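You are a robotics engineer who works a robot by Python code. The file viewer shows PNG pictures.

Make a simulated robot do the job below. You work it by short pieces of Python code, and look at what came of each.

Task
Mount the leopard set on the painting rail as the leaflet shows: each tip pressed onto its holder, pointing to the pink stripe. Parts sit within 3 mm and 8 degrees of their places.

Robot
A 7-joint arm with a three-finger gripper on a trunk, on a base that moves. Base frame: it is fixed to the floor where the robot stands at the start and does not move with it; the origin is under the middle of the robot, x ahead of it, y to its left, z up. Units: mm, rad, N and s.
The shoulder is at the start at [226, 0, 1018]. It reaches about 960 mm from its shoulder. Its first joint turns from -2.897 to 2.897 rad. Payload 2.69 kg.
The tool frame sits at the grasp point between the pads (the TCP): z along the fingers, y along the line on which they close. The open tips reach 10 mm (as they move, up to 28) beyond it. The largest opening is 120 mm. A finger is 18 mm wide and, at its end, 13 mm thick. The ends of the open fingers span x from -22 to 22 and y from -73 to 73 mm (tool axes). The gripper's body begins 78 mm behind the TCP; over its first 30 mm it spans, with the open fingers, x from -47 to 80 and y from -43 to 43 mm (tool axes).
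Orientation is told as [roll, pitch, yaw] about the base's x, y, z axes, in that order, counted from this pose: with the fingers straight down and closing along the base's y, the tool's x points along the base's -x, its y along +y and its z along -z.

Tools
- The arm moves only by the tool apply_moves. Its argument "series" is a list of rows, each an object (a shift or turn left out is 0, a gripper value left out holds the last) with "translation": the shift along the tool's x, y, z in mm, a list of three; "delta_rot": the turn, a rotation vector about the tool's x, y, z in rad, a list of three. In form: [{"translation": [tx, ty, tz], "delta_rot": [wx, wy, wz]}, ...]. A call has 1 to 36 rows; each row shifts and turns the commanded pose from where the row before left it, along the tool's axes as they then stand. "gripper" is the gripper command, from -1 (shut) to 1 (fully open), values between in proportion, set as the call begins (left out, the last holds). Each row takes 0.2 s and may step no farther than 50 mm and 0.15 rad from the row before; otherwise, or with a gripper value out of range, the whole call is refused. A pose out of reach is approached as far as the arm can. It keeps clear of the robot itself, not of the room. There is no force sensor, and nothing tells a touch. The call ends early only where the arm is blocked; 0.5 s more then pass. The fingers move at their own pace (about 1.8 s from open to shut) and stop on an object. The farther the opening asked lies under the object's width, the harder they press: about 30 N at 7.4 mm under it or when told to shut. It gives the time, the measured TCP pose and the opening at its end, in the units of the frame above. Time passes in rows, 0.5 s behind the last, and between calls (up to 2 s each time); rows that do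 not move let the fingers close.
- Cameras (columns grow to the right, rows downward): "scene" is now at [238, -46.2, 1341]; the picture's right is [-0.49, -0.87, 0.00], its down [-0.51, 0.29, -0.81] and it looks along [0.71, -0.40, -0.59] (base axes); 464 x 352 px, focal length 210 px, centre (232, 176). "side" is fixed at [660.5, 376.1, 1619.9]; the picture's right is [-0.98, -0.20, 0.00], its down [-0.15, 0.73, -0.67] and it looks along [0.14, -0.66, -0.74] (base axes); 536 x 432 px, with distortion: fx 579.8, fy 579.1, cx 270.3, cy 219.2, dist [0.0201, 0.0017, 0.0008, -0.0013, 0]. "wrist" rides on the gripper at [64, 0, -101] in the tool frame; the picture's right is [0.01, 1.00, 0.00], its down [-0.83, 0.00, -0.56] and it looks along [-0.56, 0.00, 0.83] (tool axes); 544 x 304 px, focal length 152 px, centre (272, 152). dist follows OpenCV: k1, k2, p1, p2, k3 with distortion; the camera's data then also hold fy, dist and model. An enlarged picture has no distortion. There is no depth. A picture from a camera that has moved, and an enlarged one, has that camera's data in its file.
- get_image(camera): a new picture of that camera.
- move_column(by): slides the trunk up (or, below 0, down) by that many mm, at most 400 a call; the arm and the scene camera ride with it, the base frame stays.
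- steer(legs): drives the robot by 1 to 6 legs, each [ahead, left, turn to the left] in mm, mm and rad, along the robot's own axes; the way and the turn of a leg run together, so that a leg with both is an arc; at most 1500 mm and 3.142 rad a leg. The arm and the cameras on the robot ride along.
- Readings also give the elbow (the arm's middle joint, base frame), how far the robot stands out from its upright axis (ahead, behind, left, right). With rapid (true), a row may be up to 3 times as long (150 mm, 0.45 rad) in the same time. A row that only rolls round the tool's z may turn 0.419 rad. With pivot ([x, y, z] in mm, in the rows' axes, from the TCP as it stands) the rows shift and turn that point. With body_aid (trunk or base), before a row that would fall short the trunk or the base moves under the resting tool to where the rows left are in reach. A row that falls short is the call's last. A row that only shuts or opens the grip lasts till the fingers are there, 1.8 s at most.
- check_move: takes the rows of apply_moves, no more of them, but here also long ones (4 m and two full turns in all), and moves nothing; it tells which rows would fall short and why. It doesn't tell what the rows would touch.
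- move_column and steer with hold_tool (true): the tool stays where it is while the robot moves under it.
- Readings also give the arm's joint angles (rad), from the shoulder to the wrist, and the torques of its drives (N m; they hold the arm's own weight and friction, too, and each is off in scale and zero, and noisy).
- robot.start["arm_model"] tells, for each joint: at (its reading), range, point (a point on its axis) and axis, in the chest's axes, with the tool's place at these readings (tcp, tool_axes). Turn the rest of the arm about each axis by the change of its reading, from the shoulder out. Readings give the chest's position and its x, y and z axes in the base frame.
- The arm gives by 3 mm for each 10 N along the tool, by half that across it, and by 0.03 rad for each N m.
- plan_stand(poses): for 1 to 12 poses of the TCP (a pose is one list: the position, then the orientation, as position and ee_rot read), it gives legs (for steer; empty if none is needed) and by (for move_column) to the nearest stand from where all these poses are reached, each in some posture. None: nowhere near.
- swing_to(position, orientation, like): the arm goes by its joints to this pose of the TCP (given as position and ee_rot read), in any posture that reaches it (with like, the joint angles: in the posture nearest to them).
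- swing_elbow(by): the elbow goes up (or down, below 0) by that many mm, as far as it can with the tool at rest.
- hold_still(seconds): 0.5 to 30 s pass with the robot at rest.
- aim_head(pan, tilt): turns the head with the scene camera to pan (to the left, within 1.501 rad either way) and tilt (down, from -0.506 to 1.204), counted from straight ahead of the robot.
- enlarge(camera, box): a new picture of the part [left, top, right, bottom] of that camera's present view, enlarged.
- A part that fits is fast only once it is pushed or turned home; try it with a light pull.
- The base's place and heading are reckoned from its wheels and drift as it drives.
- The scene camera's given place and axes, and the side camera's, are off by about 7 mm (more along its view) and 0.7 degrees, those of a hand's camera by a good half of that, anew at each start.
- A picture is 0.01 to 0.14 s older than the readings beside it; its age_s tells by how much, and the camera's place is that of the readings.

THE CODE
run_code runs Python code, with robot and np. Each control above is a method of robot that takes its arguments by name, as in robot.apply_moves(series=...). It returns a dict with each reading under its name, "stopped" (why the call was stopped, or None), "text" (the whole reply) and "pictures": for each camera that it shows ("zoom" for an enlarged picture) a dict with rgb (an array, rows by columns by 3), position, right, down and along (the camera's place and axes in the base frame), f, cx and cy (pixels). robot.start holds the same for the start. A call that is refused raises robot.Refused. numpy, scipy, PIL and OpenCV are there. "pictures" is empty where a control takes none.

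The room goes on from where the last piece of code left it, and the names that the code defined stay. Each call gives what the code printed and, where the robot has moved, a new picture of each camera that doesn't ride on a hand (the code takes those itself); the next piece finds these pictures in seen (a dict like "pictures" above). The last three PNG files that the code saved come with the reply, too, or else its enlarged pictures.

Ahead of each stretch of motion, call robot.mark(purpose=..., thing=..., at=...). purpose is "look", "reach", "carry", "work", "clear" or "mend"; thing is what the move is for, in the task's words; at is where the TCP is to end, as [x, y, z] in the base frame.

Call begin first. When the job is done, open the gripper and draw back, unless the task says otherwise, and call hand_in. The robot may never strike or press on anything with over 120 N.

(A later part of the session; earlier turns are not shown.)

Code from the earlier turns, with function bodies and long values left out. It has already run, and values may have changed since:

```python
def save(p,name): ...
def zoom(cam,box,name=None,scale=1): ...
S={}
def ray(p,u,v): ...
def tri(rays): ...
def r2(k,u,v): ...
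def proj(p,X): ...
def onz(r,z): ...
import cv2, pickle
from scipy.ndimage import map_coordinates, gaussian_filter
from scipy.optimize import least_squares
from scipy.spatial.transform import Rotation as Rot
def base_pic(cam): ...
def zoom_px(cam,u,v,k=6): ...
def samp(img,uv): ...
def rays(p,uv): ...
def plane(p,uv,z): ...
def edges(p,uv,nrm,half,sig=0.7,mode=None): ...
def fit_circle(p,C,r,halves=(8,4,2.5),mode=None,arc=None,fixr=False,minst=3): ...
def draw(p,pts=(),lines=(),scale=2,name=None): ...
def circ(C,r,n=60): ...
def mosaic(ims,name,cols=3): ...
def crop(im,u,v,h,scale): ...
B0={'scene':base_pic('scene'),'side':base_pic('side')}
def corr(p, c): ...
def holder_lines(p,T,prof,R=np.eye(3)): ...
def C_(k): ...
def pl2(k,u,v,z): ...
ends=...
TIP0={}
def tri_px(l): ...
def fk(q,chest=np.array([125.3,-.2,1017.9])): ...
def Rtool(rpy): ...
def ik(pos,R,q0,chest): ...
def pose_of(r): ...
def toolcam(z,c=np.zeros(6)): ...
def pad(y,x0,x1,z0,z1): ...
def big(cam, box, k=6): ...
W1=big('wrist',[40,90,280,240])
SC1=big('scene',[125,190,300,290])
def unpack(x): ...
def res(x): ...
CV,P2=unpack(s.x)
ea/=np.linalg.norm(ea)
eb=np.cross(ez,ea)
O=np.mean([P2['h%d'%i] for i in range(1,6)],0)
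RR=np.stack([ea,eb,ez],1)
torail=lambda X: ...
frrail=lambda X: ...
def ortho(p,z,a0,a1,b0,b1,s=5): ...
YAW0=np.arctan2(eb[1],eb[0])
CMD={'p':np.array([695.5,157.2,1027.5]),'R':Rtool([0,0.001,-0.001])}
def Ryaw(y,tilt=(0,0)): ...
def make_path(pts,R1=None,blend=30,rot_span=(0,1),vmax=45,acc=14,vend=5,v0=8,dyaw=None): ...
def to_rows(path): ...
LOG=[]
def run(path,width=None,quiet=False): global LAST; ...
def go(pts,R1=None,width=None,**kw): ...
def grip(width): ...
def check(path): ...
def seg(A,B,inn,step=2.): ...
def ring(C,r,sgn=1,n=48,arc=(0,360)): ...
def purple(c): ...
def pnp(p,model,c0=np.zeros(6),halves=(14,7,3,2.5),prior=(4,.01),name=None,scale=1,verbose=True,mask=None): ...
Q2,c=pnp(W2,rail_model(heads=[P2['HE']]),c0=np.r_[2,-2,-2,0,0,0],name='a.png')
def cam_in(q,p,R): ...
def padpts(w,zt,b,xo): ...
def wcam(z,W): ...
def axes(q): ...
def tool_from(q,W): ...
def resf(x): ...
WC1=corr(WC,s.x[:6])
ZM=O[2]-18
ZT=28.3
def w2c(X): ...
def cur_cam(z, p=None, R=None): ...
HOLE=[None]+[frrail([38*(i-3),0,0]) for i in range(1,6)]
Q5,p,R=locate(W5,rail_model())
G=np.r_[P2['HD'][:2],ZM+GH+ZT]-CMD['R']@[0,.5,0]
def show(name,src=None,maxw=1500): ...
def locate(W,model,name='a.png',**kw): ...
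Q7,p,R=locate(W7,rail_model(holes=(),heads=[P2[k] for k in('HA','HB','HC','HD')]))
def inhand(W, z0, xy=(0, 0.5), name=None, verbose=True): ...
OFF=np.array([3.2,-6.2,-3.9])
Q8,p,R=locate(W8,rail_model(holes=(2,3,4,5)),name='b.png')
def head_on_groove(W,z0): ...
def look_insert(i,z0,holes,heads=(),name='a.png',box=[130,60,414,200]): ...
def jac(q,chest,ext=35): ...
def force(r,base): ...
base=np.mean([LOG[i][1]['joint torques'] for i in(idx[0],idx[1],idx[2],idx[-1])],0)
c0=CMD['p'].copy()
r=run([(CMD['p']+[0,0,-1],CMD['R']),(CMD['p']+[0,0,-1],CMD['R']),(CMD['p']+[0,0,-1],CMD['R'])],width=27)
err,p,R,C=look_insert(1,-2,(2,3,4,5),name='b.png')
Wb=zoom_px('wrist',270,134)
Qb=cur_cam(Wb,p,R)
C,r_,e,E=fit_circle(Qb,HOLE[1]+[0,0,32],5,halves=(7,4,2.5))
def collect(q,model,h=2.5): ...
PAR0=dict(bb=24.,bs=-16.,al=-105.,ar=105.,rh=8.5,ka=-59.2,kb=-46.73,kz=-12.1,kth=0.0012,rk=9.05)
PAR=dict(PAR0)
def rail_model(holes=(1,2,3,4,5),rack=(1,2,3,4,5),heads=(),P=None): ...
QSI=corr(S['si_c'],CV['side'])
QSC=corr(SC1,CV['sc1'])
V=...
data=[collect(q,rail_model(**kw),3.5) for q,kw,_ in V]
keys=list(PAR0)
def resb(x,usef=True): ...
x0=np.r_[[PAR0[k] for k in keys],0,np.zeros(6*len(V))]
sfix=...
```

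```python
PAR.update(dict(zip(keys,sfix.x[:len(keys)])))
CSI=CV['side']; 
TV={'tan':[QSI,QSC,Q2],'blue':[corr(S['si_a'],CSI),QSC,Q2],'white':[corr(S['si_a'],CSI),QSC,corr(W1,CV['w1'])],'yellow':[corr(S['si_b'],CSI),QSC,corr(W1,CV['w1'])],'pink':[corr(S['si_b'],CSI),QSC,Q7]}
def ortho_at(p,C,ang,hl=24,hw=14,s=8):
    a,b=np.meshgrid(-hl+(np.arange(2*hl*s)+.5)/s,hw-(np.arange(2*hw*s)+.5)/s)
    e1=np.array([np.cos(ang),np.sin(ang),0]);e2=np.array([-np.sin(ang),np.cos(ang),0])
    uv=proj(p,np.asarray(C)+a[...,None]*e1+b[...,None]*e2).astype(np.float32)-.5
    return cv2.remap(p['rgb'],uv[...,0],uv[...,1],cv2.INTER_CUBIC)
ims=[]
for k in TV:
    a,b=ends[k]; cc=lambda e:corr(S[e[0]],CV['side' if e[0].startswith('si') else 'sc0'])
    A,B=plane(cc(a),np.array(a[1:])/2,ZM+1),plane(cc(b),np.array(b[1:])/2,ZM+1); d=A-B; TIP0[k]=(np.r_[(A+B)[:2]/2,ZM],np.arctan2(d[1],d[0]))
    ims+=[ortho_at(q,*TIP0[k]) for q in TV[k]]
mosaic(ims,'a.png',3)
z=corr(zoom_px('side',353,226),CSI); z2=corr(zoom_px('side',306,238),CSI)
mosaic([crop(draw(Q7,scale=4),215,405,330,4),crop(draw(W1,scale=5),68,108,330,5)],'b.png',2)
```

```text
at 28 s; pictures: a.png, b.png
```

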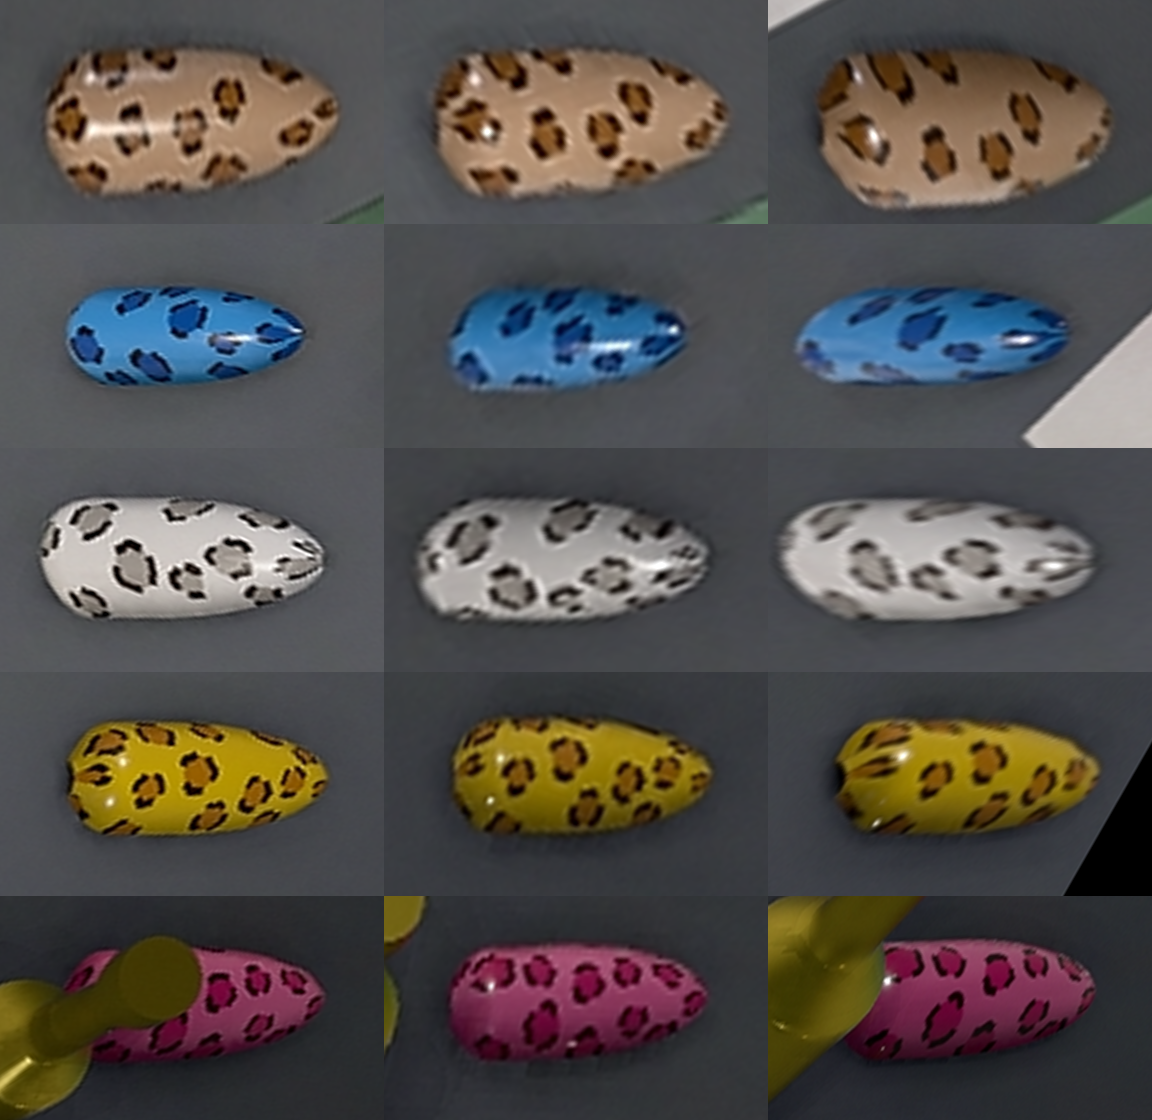

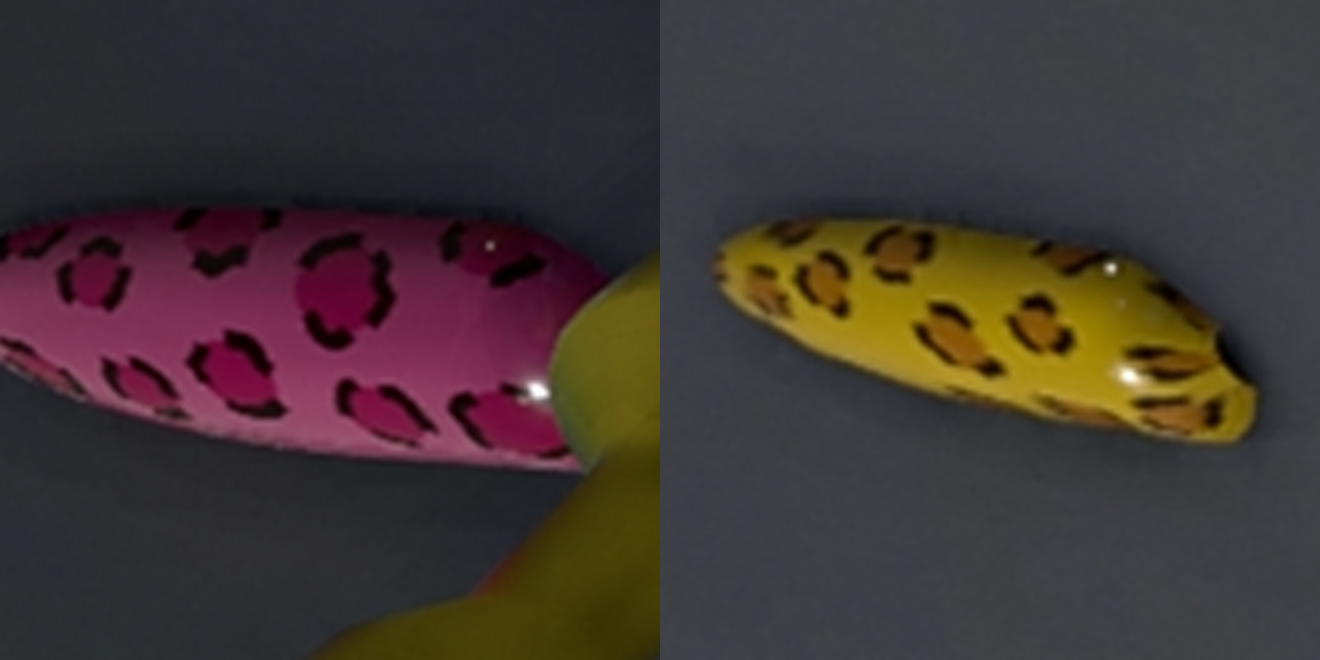

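```python
GH=10.3; OFFP=np.array([2.7,-7.2,-4.0])
STAND={'HA','HB','HC'}; SEATED={1}
def heads(excl=()): return [P2[k] for k in STAND if k not in excl]+[HOLE[i]+[0,0,32] for i in SEATED]
def free_holes(): return tuple(i for i in range(1,6) if i not in SEATED)
def reach_holder(k,label,R1=None):
    global G,OFF
    OFF=OFFP.copy(); R1=CMD['R'] if R1 is None else R1
    G=np.r_[P2[k][:2],ZM+GH+ZT]-R1@[0,.5,0]; tgt=w2c(G)+[0,0,14]
    path=make_path([np.r_[CMD['p'][:2],922],np.r_[tgt[:2],918],tgt],R1,blend=[32,34],vmax=45,acc=12,v0=7,vend=4,rot_span=(.15,.8))
    c=check(path); assert c=='every row is in reach',c
    robot.mark(purpose='reach',thing=label,at=[float(v) for v in w2c(G)])
    run(path); return look_holder(k)
def look_holder(k,name='a.png'):
    W=big('wrist',[100,90,444,245])
    Q,p,R=locate(W,rail_model(holes=free_holes(),heads=heads()),name=name)
    Wb=zoom_px('wrist',270,134); z0=(R.T@(P2[k]-p)); C,Cs=inhand(Wb,z0[2],z0[:2])
    print('holder top in tool',z0,'tips above mat',p[2]-ZT-ZM); return Q,p,R,C
Q,p,R,C=reach_holder('HC','third holder')
```

```text
15 rows; stopped: None cmd [ 656.41  -316.121  859.639] meas-cmd [-0.51  -1.679  0.961] rot(mrad) [-0.545  4.439 -2.834] w 27.1
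  q [-0.182, 1.866, 1.504, 2.159, 1.285, 1.461, 1.51] tau [-0.53, 15.72, -7.82, -1.79, 0.02, -0.05, 0.06] chest [321.5, -0.5, 1018.6]
pnp n 303 inl 297 med 0.17 c [-1.165  1.406  0.546] [-2.639 -2.638 -3.514] sd [0.054 0.081 0.141] [0.402 0.52  0.264]
tool world [ 658.129 -322.396  856.407] minus cmd [ 1.719 -6.275 -3.232] rot mrad [-2.639 -2.638 -3.514] | minus meas [ 2.229 -4.596 -4.193]
head at z0: [-1.194 -0.012 13.46 ] r 5.02 e 0.012 | by size [-0.93  -0.003 13.001]
holder top in tool [-1.188 -0.019 13.46 ] tips above mat 25.068453029173725
at 31 s; pictures: scene, side, a.png
```

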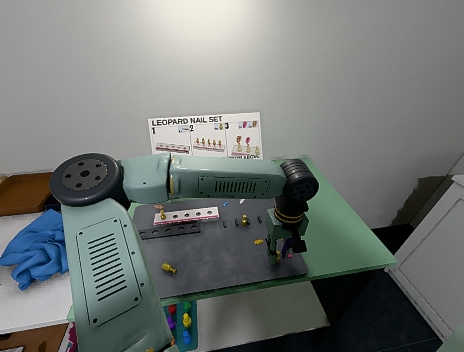

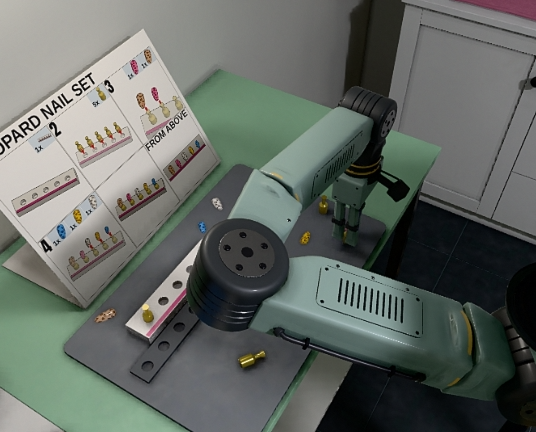

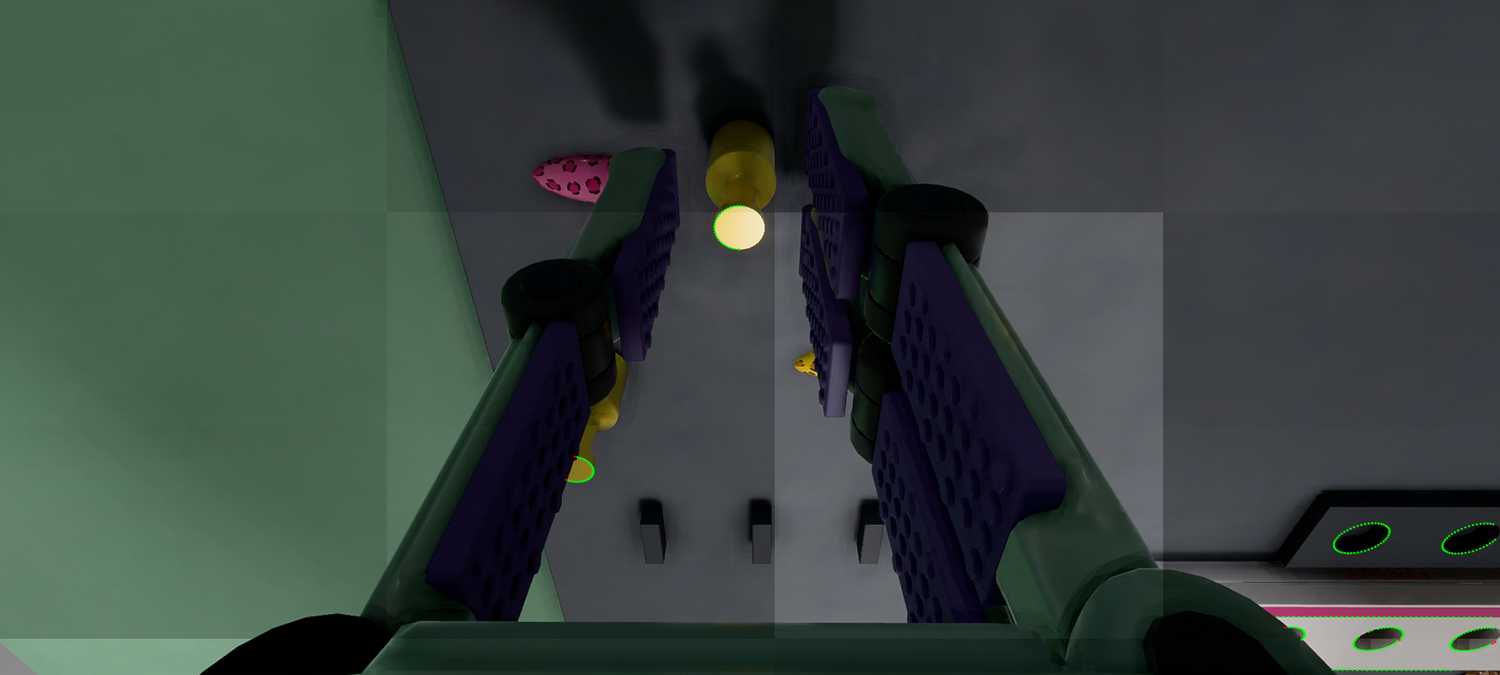

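```python
def side_head(i):
    X=HOLE[i]+[0,0,32]; z=corr(zoom_px('side',*proj(B0['side'],X)),CSI); C,r_,e,E=fit_circle(z,X,5,halves=(4,2.5,2)); return torail(C),r_,e
print('seated head from side',side_head(1))
def descend_holder(k,p,R,C,gh=GH,lag=.7):
    d=R@np.array([C[0],C[1]-.5,0]); dz=(ZM+gh+ZT)-p[2]+lag
    go([CMD['p']+[d[0],d[1],dz]],vmax=10,acc=3,vend=2.5,v0=3.5)
    return look_holder(k)
Q,p,R,C=descend_holder('HC',p,R,C)
```

```text
seated head from side (array([-76.471,  -0.338,  32.   ]), np.float64(5.012155151154459), 0.014477192066805866)
4 rows; stopped: None cmd [ 657.362 -317.005  845.57 ] meas-cmd [-1.062 -2.195 -0.27 ] rot(mrad) [-2.429  5.109 -2.83 ] w 27.1
  q [-0.176, 1.848, 1.538, 2.164, 1.318, 1.44, 1.504] tau [-0.04, 15.73, -7.79, -1.23, 0.03, -0.05, -0.05] chest [321.6, -0.5, 1018.6]
pnp n 159 inl 159 med 0.14 c [-0.778  1.765 -0.413] [-3.241 -1.586 -3.327] sd [0.052 0.071 0.19 ] [0.509 0.812 0.387]
tool world [ 659.364 -322.971  841.331] minus cmd [ 2.003 -5.965 -4.24 ] rot mrad [-3.241 -1.586 -3.327] | minus meas [ 3.064 -3.771 -3.969]
head at z0: [ 0.128  0.103 -1.621] r 5.02 e 0.011 | by size [ 0.389  0.112 -2.024]
holder top in tool [ 0.119  0.08  -1.621] tips above mat 9.991966374215963
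at 32 s; pictures: scene, side, a.png
```

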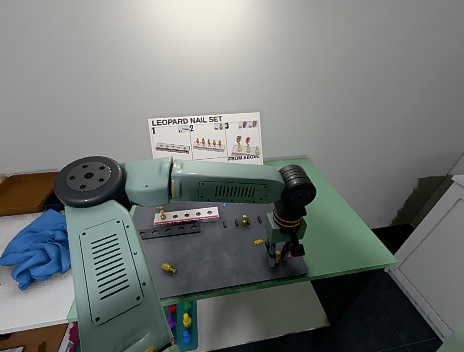

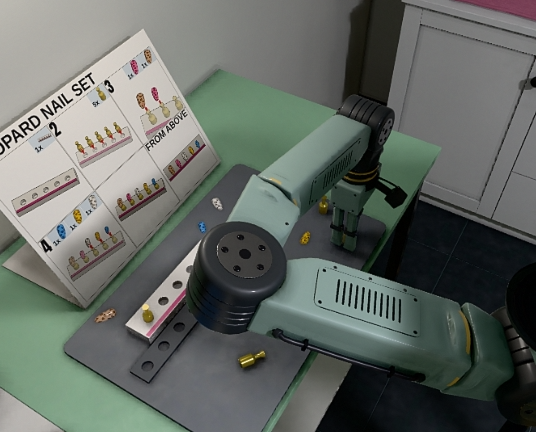

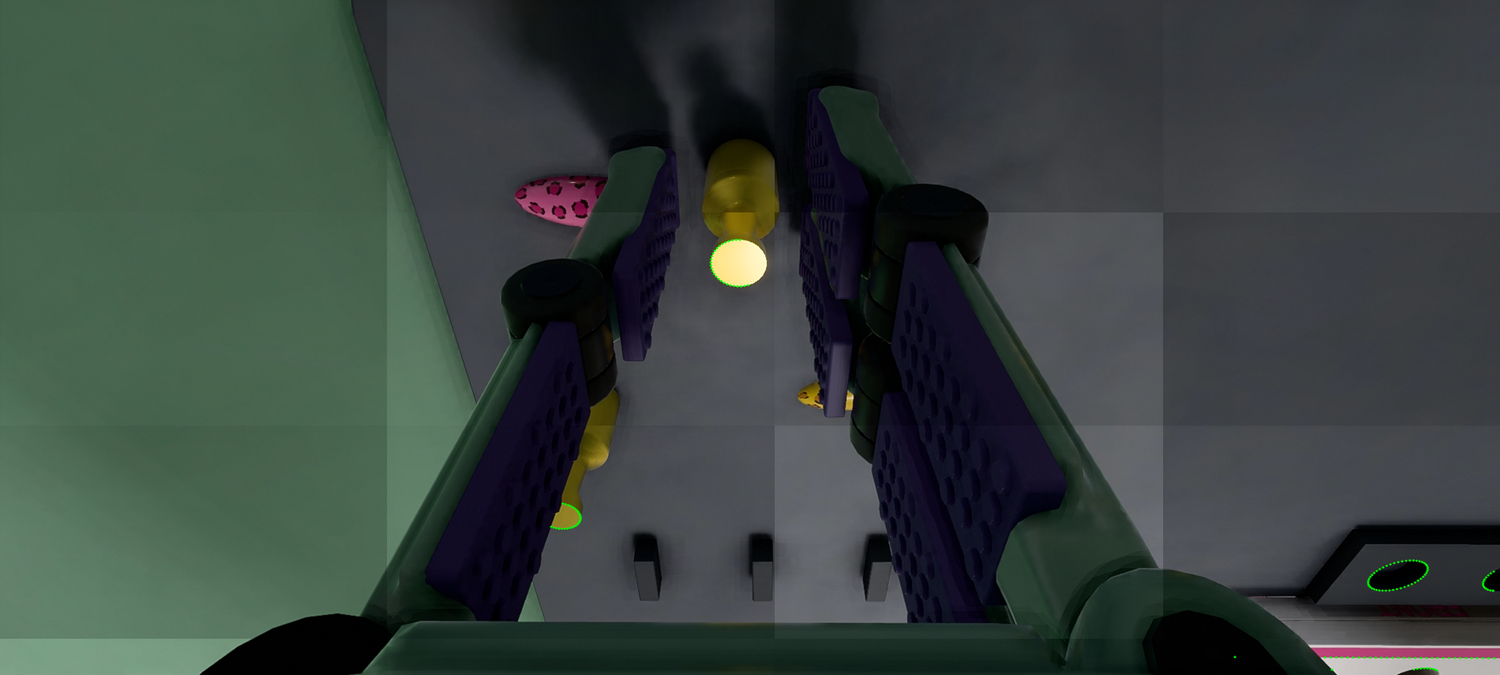

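```python
OFFH=np.array([3.3,-6.7,-2.6])
def carry_holder(i,label,R1=None):
    global OFF
    r=run([(CMD['p'],CMD['R'])]*2,width=11.5)
    Wb=zoom_px('wrist',270,134); C,Cs=head_on_groove(Wb,-2); print('in hand',C,Cs)
    assert 13<r['gripper_width']<16.5 and abs(C[2]+1.7)<2
    OFF=OFFH.copy(); R1=CMD['R'] if R1 is None else R1
    tgt=w2c(HOLE[i]+[0,0,4.0]-R1@(C+[0,0,40]))
    d=tgt-CMD['p']; d[2]=0; d/=np.linalg.norm(d)
    path=make_path([CMD['p']+d*8+[0,0,40],np.r_[tgt[:2],tgt[2]+24],tgt],R1,blend=[32,22],vmax=40,acc=8,v0=3,vend=3,rot_span=(.1,.8))
    c=check(path); assert c=='every row is in reach',c
    robot.mark(purpose='carry',thing=label,at=[float(v) for v in tgt-[0,0,12]])
    run(path); return look_ins(i)
def look_ins(i): return look_insert(i,-2,tuple(j for j in free_holes() if j!=i))
err,p,R,C=carry_holder(3,'holder to the middle hole of the rail')
```

```text
2 rows; stopped: None cmd [ 657.362 -317.005  845.57 ] meas-cmd [-1.062 -2.195 -0.57 ] rot(mrad) [-2.429  5.109 -2.83 ] w 15.1
  q [-0.176, 1.848, 1.538, 2.164, 1.318, 1.44, 1.504] tau [-0.25, 16.28, -8.05, -1.58, -0.02, 0.08, 0.0] chest [321.6, -0.5, 1018.5]
in hand [ 0.     0.479 -1.918] [ 0.238  0.485 -2.284]
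15 rows; stopped: None cmd [ 924.313 -149.806  865.721] meas-cmd [-1.113 -1.294  0.179] rot(mrad) [-2.429  5.109 -2.83 ] w 15.1
  q [-0.569, 1.749, 1.517, 1.688, 1.382, 1.604, 2.353] tau [-0.15, 21.02, -8.86, -0.72, 0.06, -0.04, 0.01] chest [321.6, -0.5, 1018.6]
pnp n 525 inl 522 med 0.13 c [-1.459 -0.031 -0.215] [-2.297 -3.304 -3.835] sd [0.092 0.058 0.039] [0.301 0.613 0.144]
tool world [ 926.397 -157.002  863.161] minus cmd [ 2.084 -7.196 -2.56 ] rot mrad [-2.297 -3.304 -3.835] | minus meas [ 3.197 -5.902 -2.739]
head in tool [ 0.     0.47  -1.946] by size [-0.219  0.464 -1.61 ] hole - bottom (base axes) [ 1.091  0.592 -4.068] tool axes [-0.812  0.93   4.07 ]
at 36 s; pictures: scene, side, a.png
```

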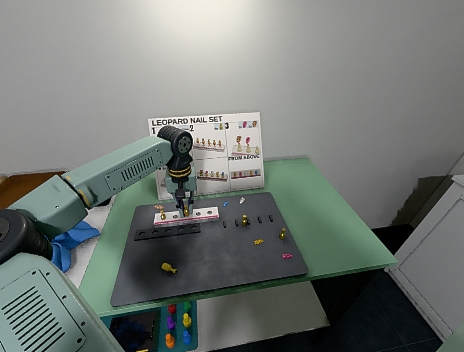

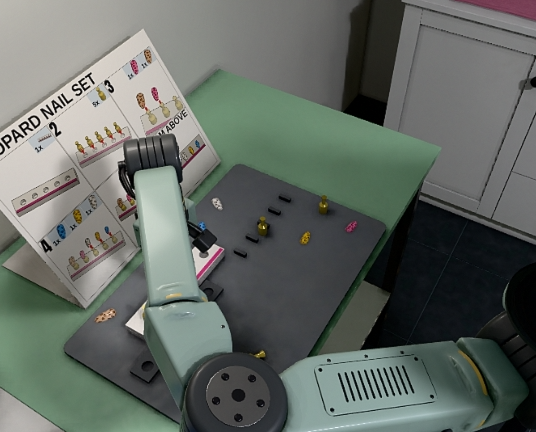

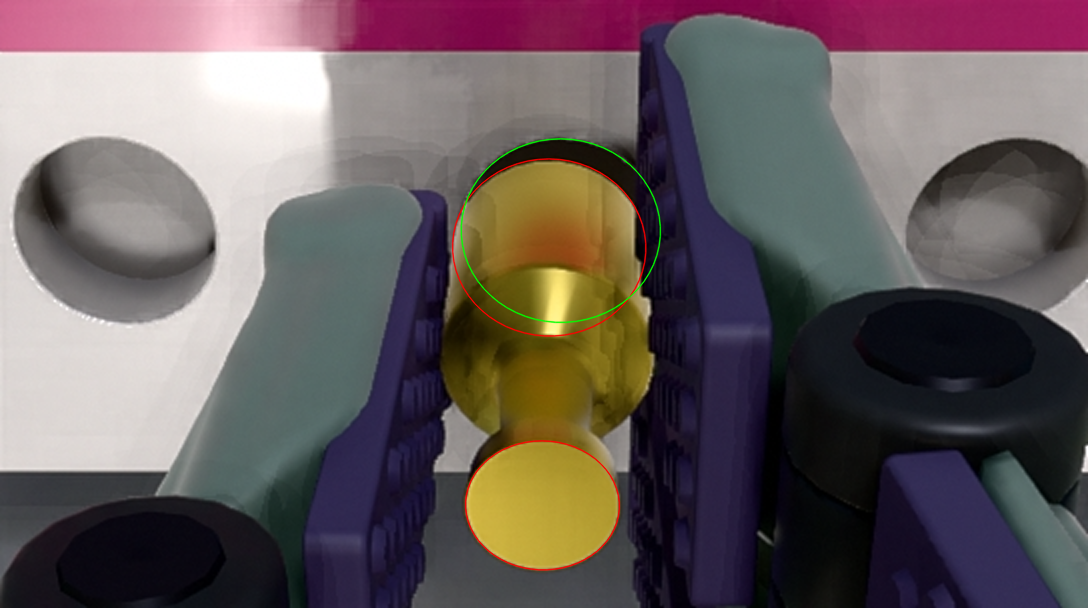

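```python
def to_mouth(i,err):
    go([CMD['p']+[err[0],err[1],min(err[2]+1.6,0)]],vmax=3,acc=1,v0=2,vend=1.5); return look_ins(i)
err,p,R,C=to_mouth(3,err)
```

```text
2 rows; stopped: None cmd [ 925.404 -149.213  863.253] meas-cmd [ 0.896 -2.587  0.947] rot(mrad) [-2.429  5.109 -2.83 ] w 15.1
  q [-0.567, 1.745, 1.522, 1.682, 1.388, 1.6, 2.358] tau [-0.49, 21.26, -9.06, -0.8, 0.02, -0.04, -0.01] chest [321.6, -0.5, 1018.5]
pnp n 520 inl 518 med 0.16 c [-0.534 -0.563 -0.732] [-1.963 -2.415 -4.428] sd [0.09  0.057 0.038] [0.304 0.607 0.145]
tool world [ 928.309 -156.943  860.114] minus cmd [ 2.905 -7.73  -3.139] rot mrad [-1.963 -2.415 -4.428] | minus meas [ 2.009 -5.143 -4.086]
head in tool [ 0.     0.474 -1.951] by size [-0.256  0.467 -1.557] hole - bottom (base axes) [-0.788  0.518 -1.026] tool axes [0.919 0.222 1.023]
at 37 s; pictures: scene, side, a.png
```

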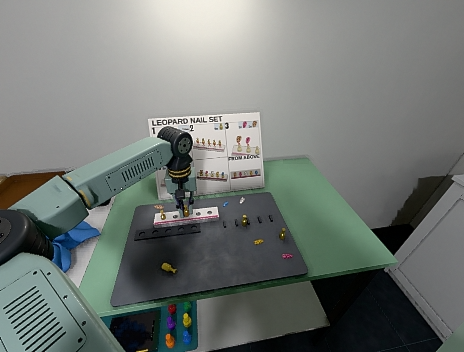

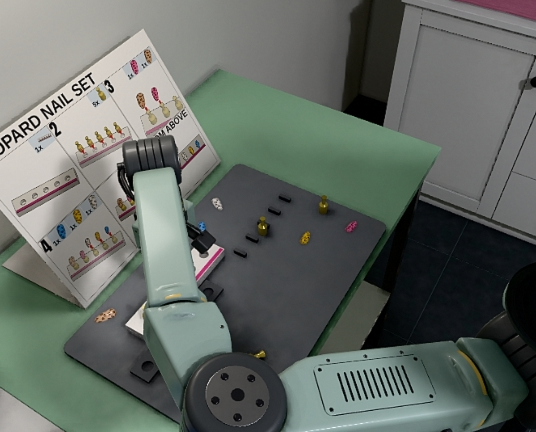

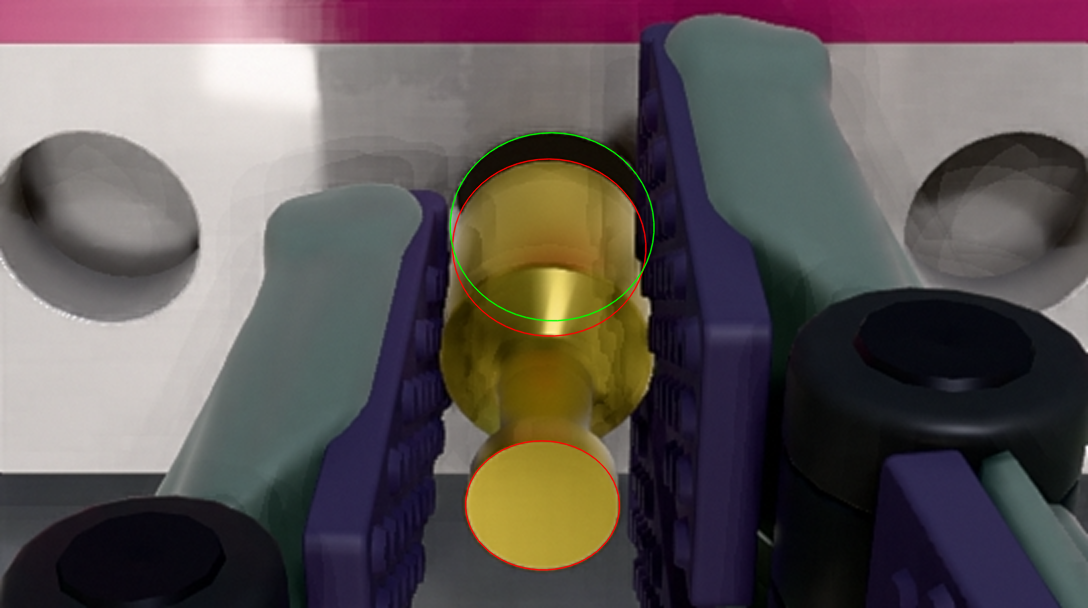

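```python
def seat(i,err,label,gain=.7):
    c0=CMD['p']+[gain*err[0],gain*err[1],0]; gap=-err[2]
    run([(c0+[0,0,-d],CMD['R']) for d in(.3,gap+1,gap+3)])
    err,p,R,C=look_ins(i)
    if not(err[2]>2 and C[2]>-3.2): print('NOT IN'); return err,p,R,C
    robot.mark(purpose='work',thing=label,at=[float(v) for v in CMD['p']-[0,0,8.5-err[2]]])
    c0=CMD['p']+[.3*err[0],.3*err[1],0]; n=8.5-err[2]; zn=c0[2]-n
    r=run([(c0+[0,0,-d],CMD['R']) for d in(.4*n,.85*n,n+2,n+3.3,n+4)])
    err,p,R,C=look_ins(i); z_seat=p[2]
    if err[2]<8.1: print('NOT HOME'); return err,p,R,C
    r=run([(np.r_[c0[:2],zn+d],CMD['R']) for d in(-1.5,.3,1.2)])
    err,p,R,C=look_ins(i); print('rise under pull',p[2]-z_seat,'depth',err[2])
    return err,p,R,C
err,p,R,C=seat(3,err,'press the holder home and try it with a light pull')
```

```text
3 rows; stopped: None cmd [ 924.852 -148.851  859.227] meas-cmd [-0.052 -2.149  0.073] rot(mrad) [-0.493  7.6    0.172] w 14.8
  q [-0.569, 1.74, 1.527, 1.689, 1.393, 1.595, 2.354] tau [-0.21, 21.2, -9.28, -0.77, -0.1, 0.06, 0.03] chest [321.8, -0.6, 1018.5]
pnp n 515 inl 511 med 0.14 c [-0.754 -0.412 -1.217] [-1.48  -3.333 -3.697] sd [0.087 0.054 0.037] [0.292 0.608 0.138]
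tool world [ 927.648 -156.337  855.647] minus cmd [ 2.796 -7.486 -3.58 ] rot mrad [-1.48  -3.333 -3.697] | minus meas [ 2.848 -5.337 -3.653]
head in tool [ 0.     0.356 -1.844] by size [-0.21   0.35  -1.521] hole - bottom (base axes) [-0.123  0.004  3.547] tool axes [ 0.104 -0.038 -3.548]
5 rows; stopped: None cmd [ 924.816 -148.85   850.275] meas-cmd [ 0.484 -1.15   2.925] rot(mrad) [-1.549  1.612 -2.837] w 14.8
  q [-0.569, 1.733, 1.536, 1.691, 1.403, 1.587, 2.353] tau [-0.28, 17.3, -6.51, 0.16, -0.01, -0.15, -0.04] chest [321.1, -0.4, 1018.7]
pnp n 507 inl 504 med 0.16 c [-0.598 -0.543  2.533] [-1.011 -4.198 -4.353] sd [0.083 0.05  0.036] [0.273 0.602 0.137]
tool world [ 927.84  -156.459  850.486] minus cmd [ 3.024 -7.609  0.211] rot mrad [-1.011 -4.198 -4.353] | minus meas [ 2.54  -6.459 -2.714]
head in tool [ 0.     0.347 -2.151] by size [-0.535  0.332 -1.33 ] hole - bottom (base axes) [-0.343  0.116  8.402] tool axes [ 0.326 -0.003 -8.403]
3 rows; stopped: None cmd [ 924.816 -148.85   855.475] meas-cmd [ 1.884 -2.35  -0.075] rot(mrad) [-1.432  7.934 -0.824] w 14.8
  q [-0.567, 1.733, 1.534, 1.684, 1.396, 1.59, 2.36] tau [-0.56, 22.02, -9.71, -1.89, 0.51, -0.25, 0.04] chest [321.5, -0.6, 1018.5]
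pnp n 510 inl 395 med 0.24 c [ 0.128 -0.299 -1.489] [-2.514 -0.198 -6.121] sd [0.106 0.078 0.057] [0.421 0.792 0.204]
tool world [ 928.116 -156.473  851.458] minus cmd [ 3.301 -7.624 -4.017] rot mrad [-2.514 -0.198 -6.121] | minus meas [ 1.416 -5.273 -3.942]
head in tool [ 0.     0.534 -2.041] by size [-0.284  0.526 -1.605] hole - bottom (base axes) [-0.532  0.012  7.541] tool axes [ 0.497 -0.186 -7.541]
rise under pull 0.9722928282830026 depth 7.541164241328033
at 40 s; pictures: scene, side, a.png
```

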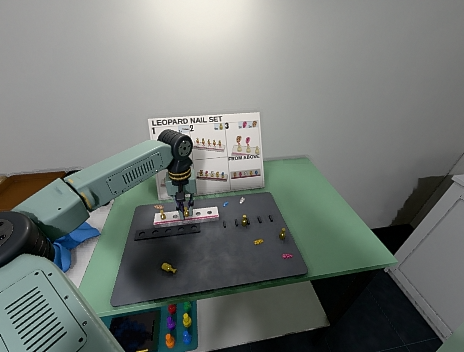

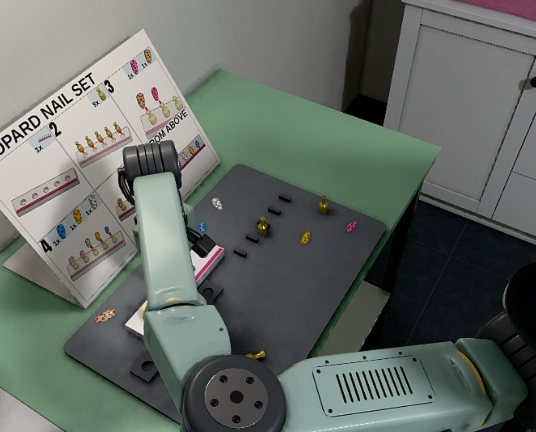

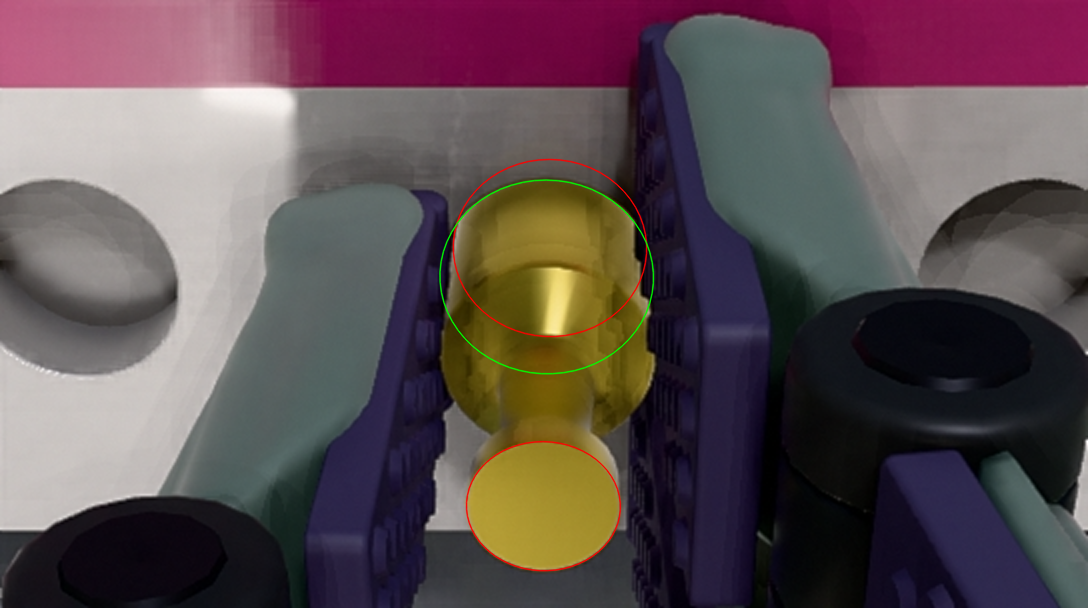

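```python
err,p,R,C=look_ins(3); print([ (r['time']) for c,r in LOG[-5:]])
```

```text
pnp n 518 inl 397 med 0.24 c [ 0.099 -0.28  -1.513] [-2.648 -0.449 -6.15 ] sd [0.105 0.076 0.057] [0.414 0.79  0.201]
tool world [ 928.112 -156.47   851.452] minus cmd [ 3.296 -7.62  -4.022] rot mrad [-2.648 -0.449 -6.15 ] | minus meas [ 1.412 -5.27  -3.948]
head in tool [ 0.     0.536 -2.041] by size [-0.293  0.528 -1.591] hole - bottom (base axes) [-0.538  0.012  7.547] tool axes [ 0.5   -0.189 -7.547]
[36.5, 37.0, 38.0, 39.1, 40.1]
at 40 s; pictures: a.png
```

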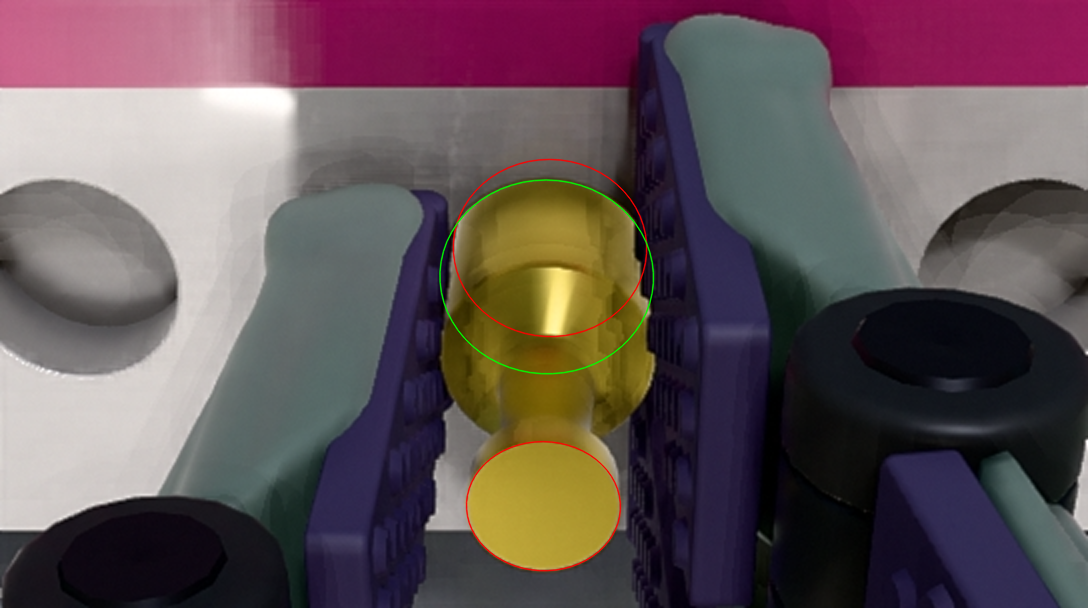

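```python
W9=big('wrist',[130,40,414,200])
M,ty=rail_model(holes=(2,4,5))
qa,ca=pnp(cur_cam(W9),(M[ty==2],ty[ty==2]),prior=(3,.004)); qb,cb=pnp(cur_cam(W9),(M[ty!=2],ty[ty!=2]),prior=(3,.02))
for q in(qa,qb):
    p_,R_=tool_from(q,WC1); print(p_-CMD['p'],1e3*Rot.from_matrix(R_@CMD['R'].T).as_rotvec())
# rail displacement in the world
Rr=axes(qa)@np.linalg.inv(axes(qb))
for i in(1,3,5):
    X=qa['position']+Rr@(HOLE[i]-qb['position']); print(i,(X-HOLE[i])@RR)
print(1e3*Rot.from_matrix(Rr).as_rotvec()@RR)
draw(qb,pts=[(proj(qb,M[:,0]),(0,255,0))],scale=1,name='a.png'); show('a.png')
```

```text
pnp n 146 inl 146 med 0.15 c [ 0.777 -0.633 -1.536] [-1.331  0.661 -5.187] sd [0.466 0.226 0.106] [1.535 3.234 0.307]
pnp n 358 inl 356 med 0.14 c [ 0.457 -0.504 -1.265] [-1.137  2.618 -5.813] sd [0.121 0.086 0.063] [0.455 0.9   0.222]
[ 3.886 -7.781 -4.144] [-1.331  0.661 -5.187]
[ 3.351 -7.67  -3.995] [-1.137  2.618 -5.813]
1 [-0.087  0.551 -0.114]
3 [-0.088  0.599 -0.149]
5 [-0.088  0.647 -0.184]
[1.91  0.466 0.627]
at 40 s; pictures: a.png
```

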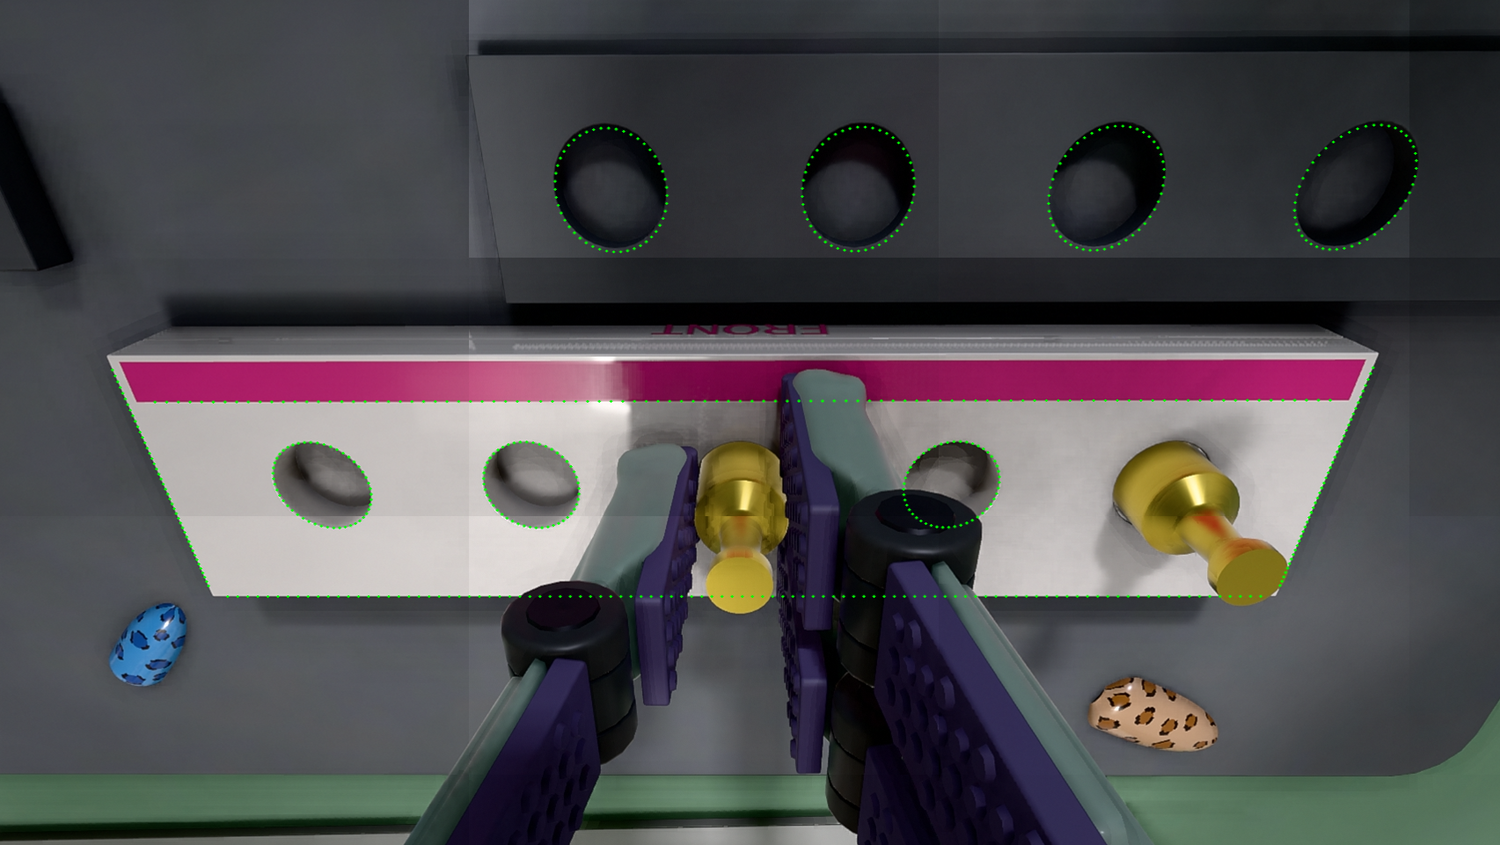

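```python
O0,RR0=O.copy(),RR.copy()
def set_rail(da,db,dth):
    global O,RR,HOLE,ea,eb,YAW0
    O=O+RR@[da,db,0]; RR=Rot.from_rotvec([0,0,dth]).as_matrix()@RR; ea,eb=RR[:,0],RR[:,1]; YAW0=np.arctan2(eb[1],eb[0])
    HOLE=[None]+[frrail([38*(i-3),0,0]) for i in range(1,6)]
def rail_model(holes=(1,2,3,4,5),rack=(1,2,3,4,5),heads=(),P=None,rail=True):
    P=P or PAR; M=[]
    if rail:
        M+=[(seg([-103,P['bb'],0],[103,P['bb'],0],[0,-.5,0]),0),(seg([-101,P['bs'],0],[101,P['bs'],0],[0,.5,0]),1),
           (seg([P['al'],-22,0],[P['al'],22,0],[.5,0,0],1.),0),(seg([P['ar'],-22,0],[P['ar'],22,0],[-.5,0,0],1.),0)]
        M+=[(ring(frrail([38*(i-3),0,0]),P['rh']),0) for i in holes]
    M+=[(ring(O0+RR0@[P['ka']+40*(i-3),P['kb']+40*(i-3)*P['kth'],P['kz']],P['rk']),2) for i in rack]
    M+=[(ring(np.array(C),5,-1),3) for C in heads]
    return np.concatenate([m for m,t in M]),np.concatenate([[t]*len(m) for m,t in M])
def track_rail(W,holes,q0=None,verbose=True):
    # joint fit: camera pose + planar shift of the rail against the fixed rack
    global O,RR
    q,_=pnp(cur_cam(W) if q0 is None else q0,rail_model(holes=holes),prior=(3,.006),verbose=False)
    M,ty=rail_model(holes=holes); ok,E,n=collect(q,(M,ty),7); X=M[ok,0]; mv=(ty[ok]<2)[:,None]
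    def f(x):
        Y=np.where(mv,O+(X-O)@Rot.from_rotvec([0,0,x[8]]).as_matrix().T+RR@[x[6],x[7],0],X)
        e=((proj(corr(q,x[:6]),Y)-E[ok])*n[ok]).sum(1)/.5
        return np.r_[np.sign(e)*np.sqrt(np.log1p(e*e))*.5,x[:3]/3,x[3:6]/.005,x[6:8]/1,x[8]/.01]
    s=least_squares(f,np.zeros(9),x_scale=[1,1,1,.005,.005,.005,1,1,.005]); 
    set_rail(*s.x[6:]); 
    if verbose: print('rail moved by',s.x[6:8],round(s.x[8]*1e3,2),'mrad; total',(O-O0)@RR0,'rack pts',(~mv).sum())
    return corr(q,s.x[:6])
set_rail(-.05,.55,.0005)
q=track_rail(W9,(2,4,5)); p,R=tool_from(q,WC1)
def head_rail(q,i,z=31.5):
    C,r_,e,E=fit_circle(q,HOLE[i]+[0,0,z],5,halves=(7,4,2.5)); return torail(C)-[38*(i-3),0,0],round(r_,3),round(e,3)
print('held',head_rail(q,3,32.45),'h1',head_rail(q,1),p-CMD['p'])
robot.mark(purpose='clear',thing='holder in the middle hole',at=[float(v) for v in CMD['p']+[0,0,45]])
r=run([(CMD['p'],CMD['R'])],width=27)
W10=big('wrist',[130,40,414,200]); q=track_rail(W10,(2,4,5)); p,R=tool_from(q,WC1)
print('free',head_rail(q,3),'h1',head_rail(q,1),p-CMD['p'])
mosaic([draw(W,scale=2)[900:1500,1380:2000] for W in(W9,W10)],'a.png',2)
```

```text
rail moved by [-0.005  0.04 ] 0.28 mrad; total [-0.055  0.59   0.   ] rack pts 146
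held (array([-0.263,  0.5  , 32.45 ]), np.float64(4.975), 0.014) h1 (array([ 0.131, -0.29 , 31.5  ]), np.float64(4.961), 0.019) [ 3.896 -7.766 -4.012]
1 rows; stopped: None cmd [ 924.816 -148.85   855.475] meas-cmd [ 2.184 -1.85   0.125] rot(mrad) [ 2.768 -4.164 -0.832] w 27.1
  q [-0.569, 1.737, 1.534, 1.693, 1.407, 1.587, 2.353] tau [-0.36, 21.93, -9.11, -0.5, 0.02, 0.05, 0.02] chest [321.6, -0.5, 1018.6]
rail moved by [0.01  0.001] -0.06 mrad; total [-0.045  0.592  0.   ] rack pts 146
free (array([-0.264, -0.162, 31.5  ]), np.float64(4.989), 0.032) h1 (array([ 0.116, -0.294, 31.5  ]), np.float64(4.956), 0.016) [ 4.164 -7.266 -3.791]
at 41 s; pictures: scene, side, a.png
```

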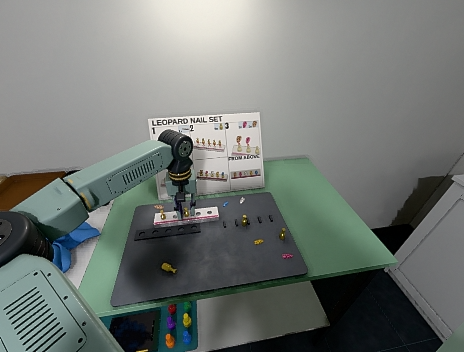

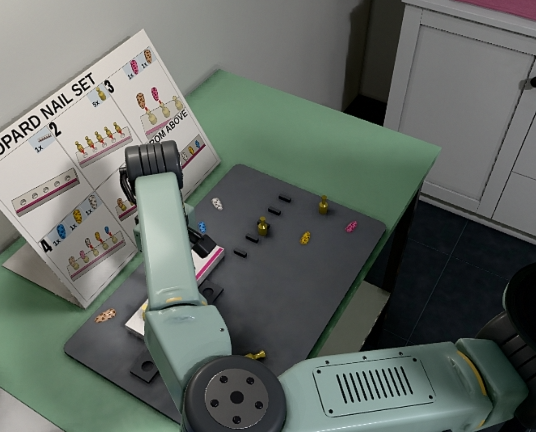

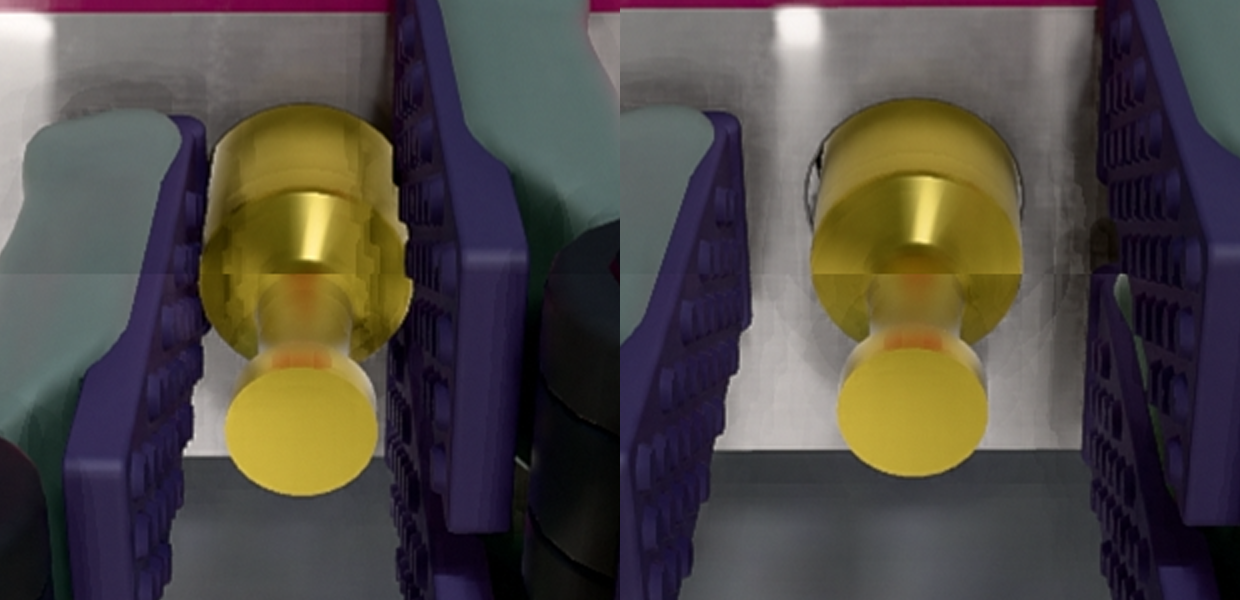

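```python
STAND={'HA','HB'}; SEATED={1,3}
def look_insert(i,z0,holes,heads=(),name='a.png',box=[130,40,414,200]):
    W=big('wrist',box); q=track_rail(W,holes); p,R=tool_from(q,WC1)
    print('tool-cmd',p-CMD['p'],'rot',1e3*Rot.from_matrix(R@CMD['R'].T).as_rotvec())
    Wb=zoom_px('wrist',270,134); C,Cs=head_on_groove(Wb,z0)
    T=wcam(Wb,WC1); hole_t=R.T@(HOLE[i]-p); bot=C+[-.2,0,40]
    err=HOLE[i]-(p+R@bot); print('head in tool',C,'hole - bottom (base axes)',err,'tool axes',R.T@err)
    draw(T,lines=[(proj(T,circ(C+[0,0,d],r_)),(255,0,0)) for d,r_ in((0,5),(39,8))]+[(proj(T,circ(hole_t,8.5)),(0,255,0))],name=name)
    return err,p,R,C
def heads(excl=()): return [P2[k] for k in STAND if k not in excl]+[HOLE[i]+[0,0,31.2] for i in SEATED]
OFFP=np.array([2.0,-6.4,-3.6])
Q,p,R,C=reach_holder('HB','fourth holder')
if abs(C[0])<4 and abs(C[1])<4: Q,p,R,C=descend_holder('HB',p,R,C)
```

```text
14 rows; stopped: None cmd [ 710.903 -382.382  859.239] meas-cmd [ 0.197 -2.718  1.861] rot(mrad) [-0.547  4.439 -1.834] w 27.1
  q [-0.028, 1.84, 1.573, 1.859, 1.309, 1.492, 1.66] tau [-0.38, 19.36, -9.11, -1.24, -0.1, 0.03, -0.06] chest [321.6, -0.6, 1018.9]
pnp n 257 inl 255 med 0.23 c [0.928 0.121 0.265] [-1.356 -1.656 -3.85 ] sd [0.097 0.117 0.13 ] [1.002 0.875 0.257]
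tool world [ 713.908 -389.031  856.036] minus cmd [ 3.004 -6.649 -3.203] rot mrad [-1.356 -1.656 -3.85 ] | minus meas [ 2.808 -3.931 -5.064]
head at z0: [ 1.039  0.403 13.083] r 5.015 e 0.012 | by size [ 1.234  0.409 12.732]
holder top in tool [ 1.058  0.405 13.083] tips above mat 24.697155990374313
4 rows; stopped: None cmd [ 709.893 -382.122  845.542] meas-cmd [ 0.107 -1.078  0.558] rot(mrad) [-0.547  4.439 -1.834] w 27.1
  q [-0.024, 1.824, 1.595, 1.869, 1.332, 1.471, 1.651] tau [-0.2, 19.19, -8.8, -1.13, -0.01, 0.05, -0.01] chest [321.6, -0.5, 1018.9]
pnp n 235 inl 234 med 0.18 c [ 0.912 -0.126 -0.403] [-1.158 -1.561 -4.224] sd [0.08  0.098 0.115] [0.947 0.796 0.261]
tool world [ 712.863 -389.021  841.661] minus cmd [ 2.969 -6.899 -3.881] rot mrad [-1.158 -1.561 -4.224] | minus meas [ 2.863 -5.821 -4.439]
head at z0: [ 0.043  0.735 -1.291] r 5.0 e 0.009 | by size [ 0.047  0.735 -1.297]
holder top in tool [ 0.042  0.739 -1.291] tips above mat 10.321807838080531
at 45 s; pictures: scene, side, a.png
```

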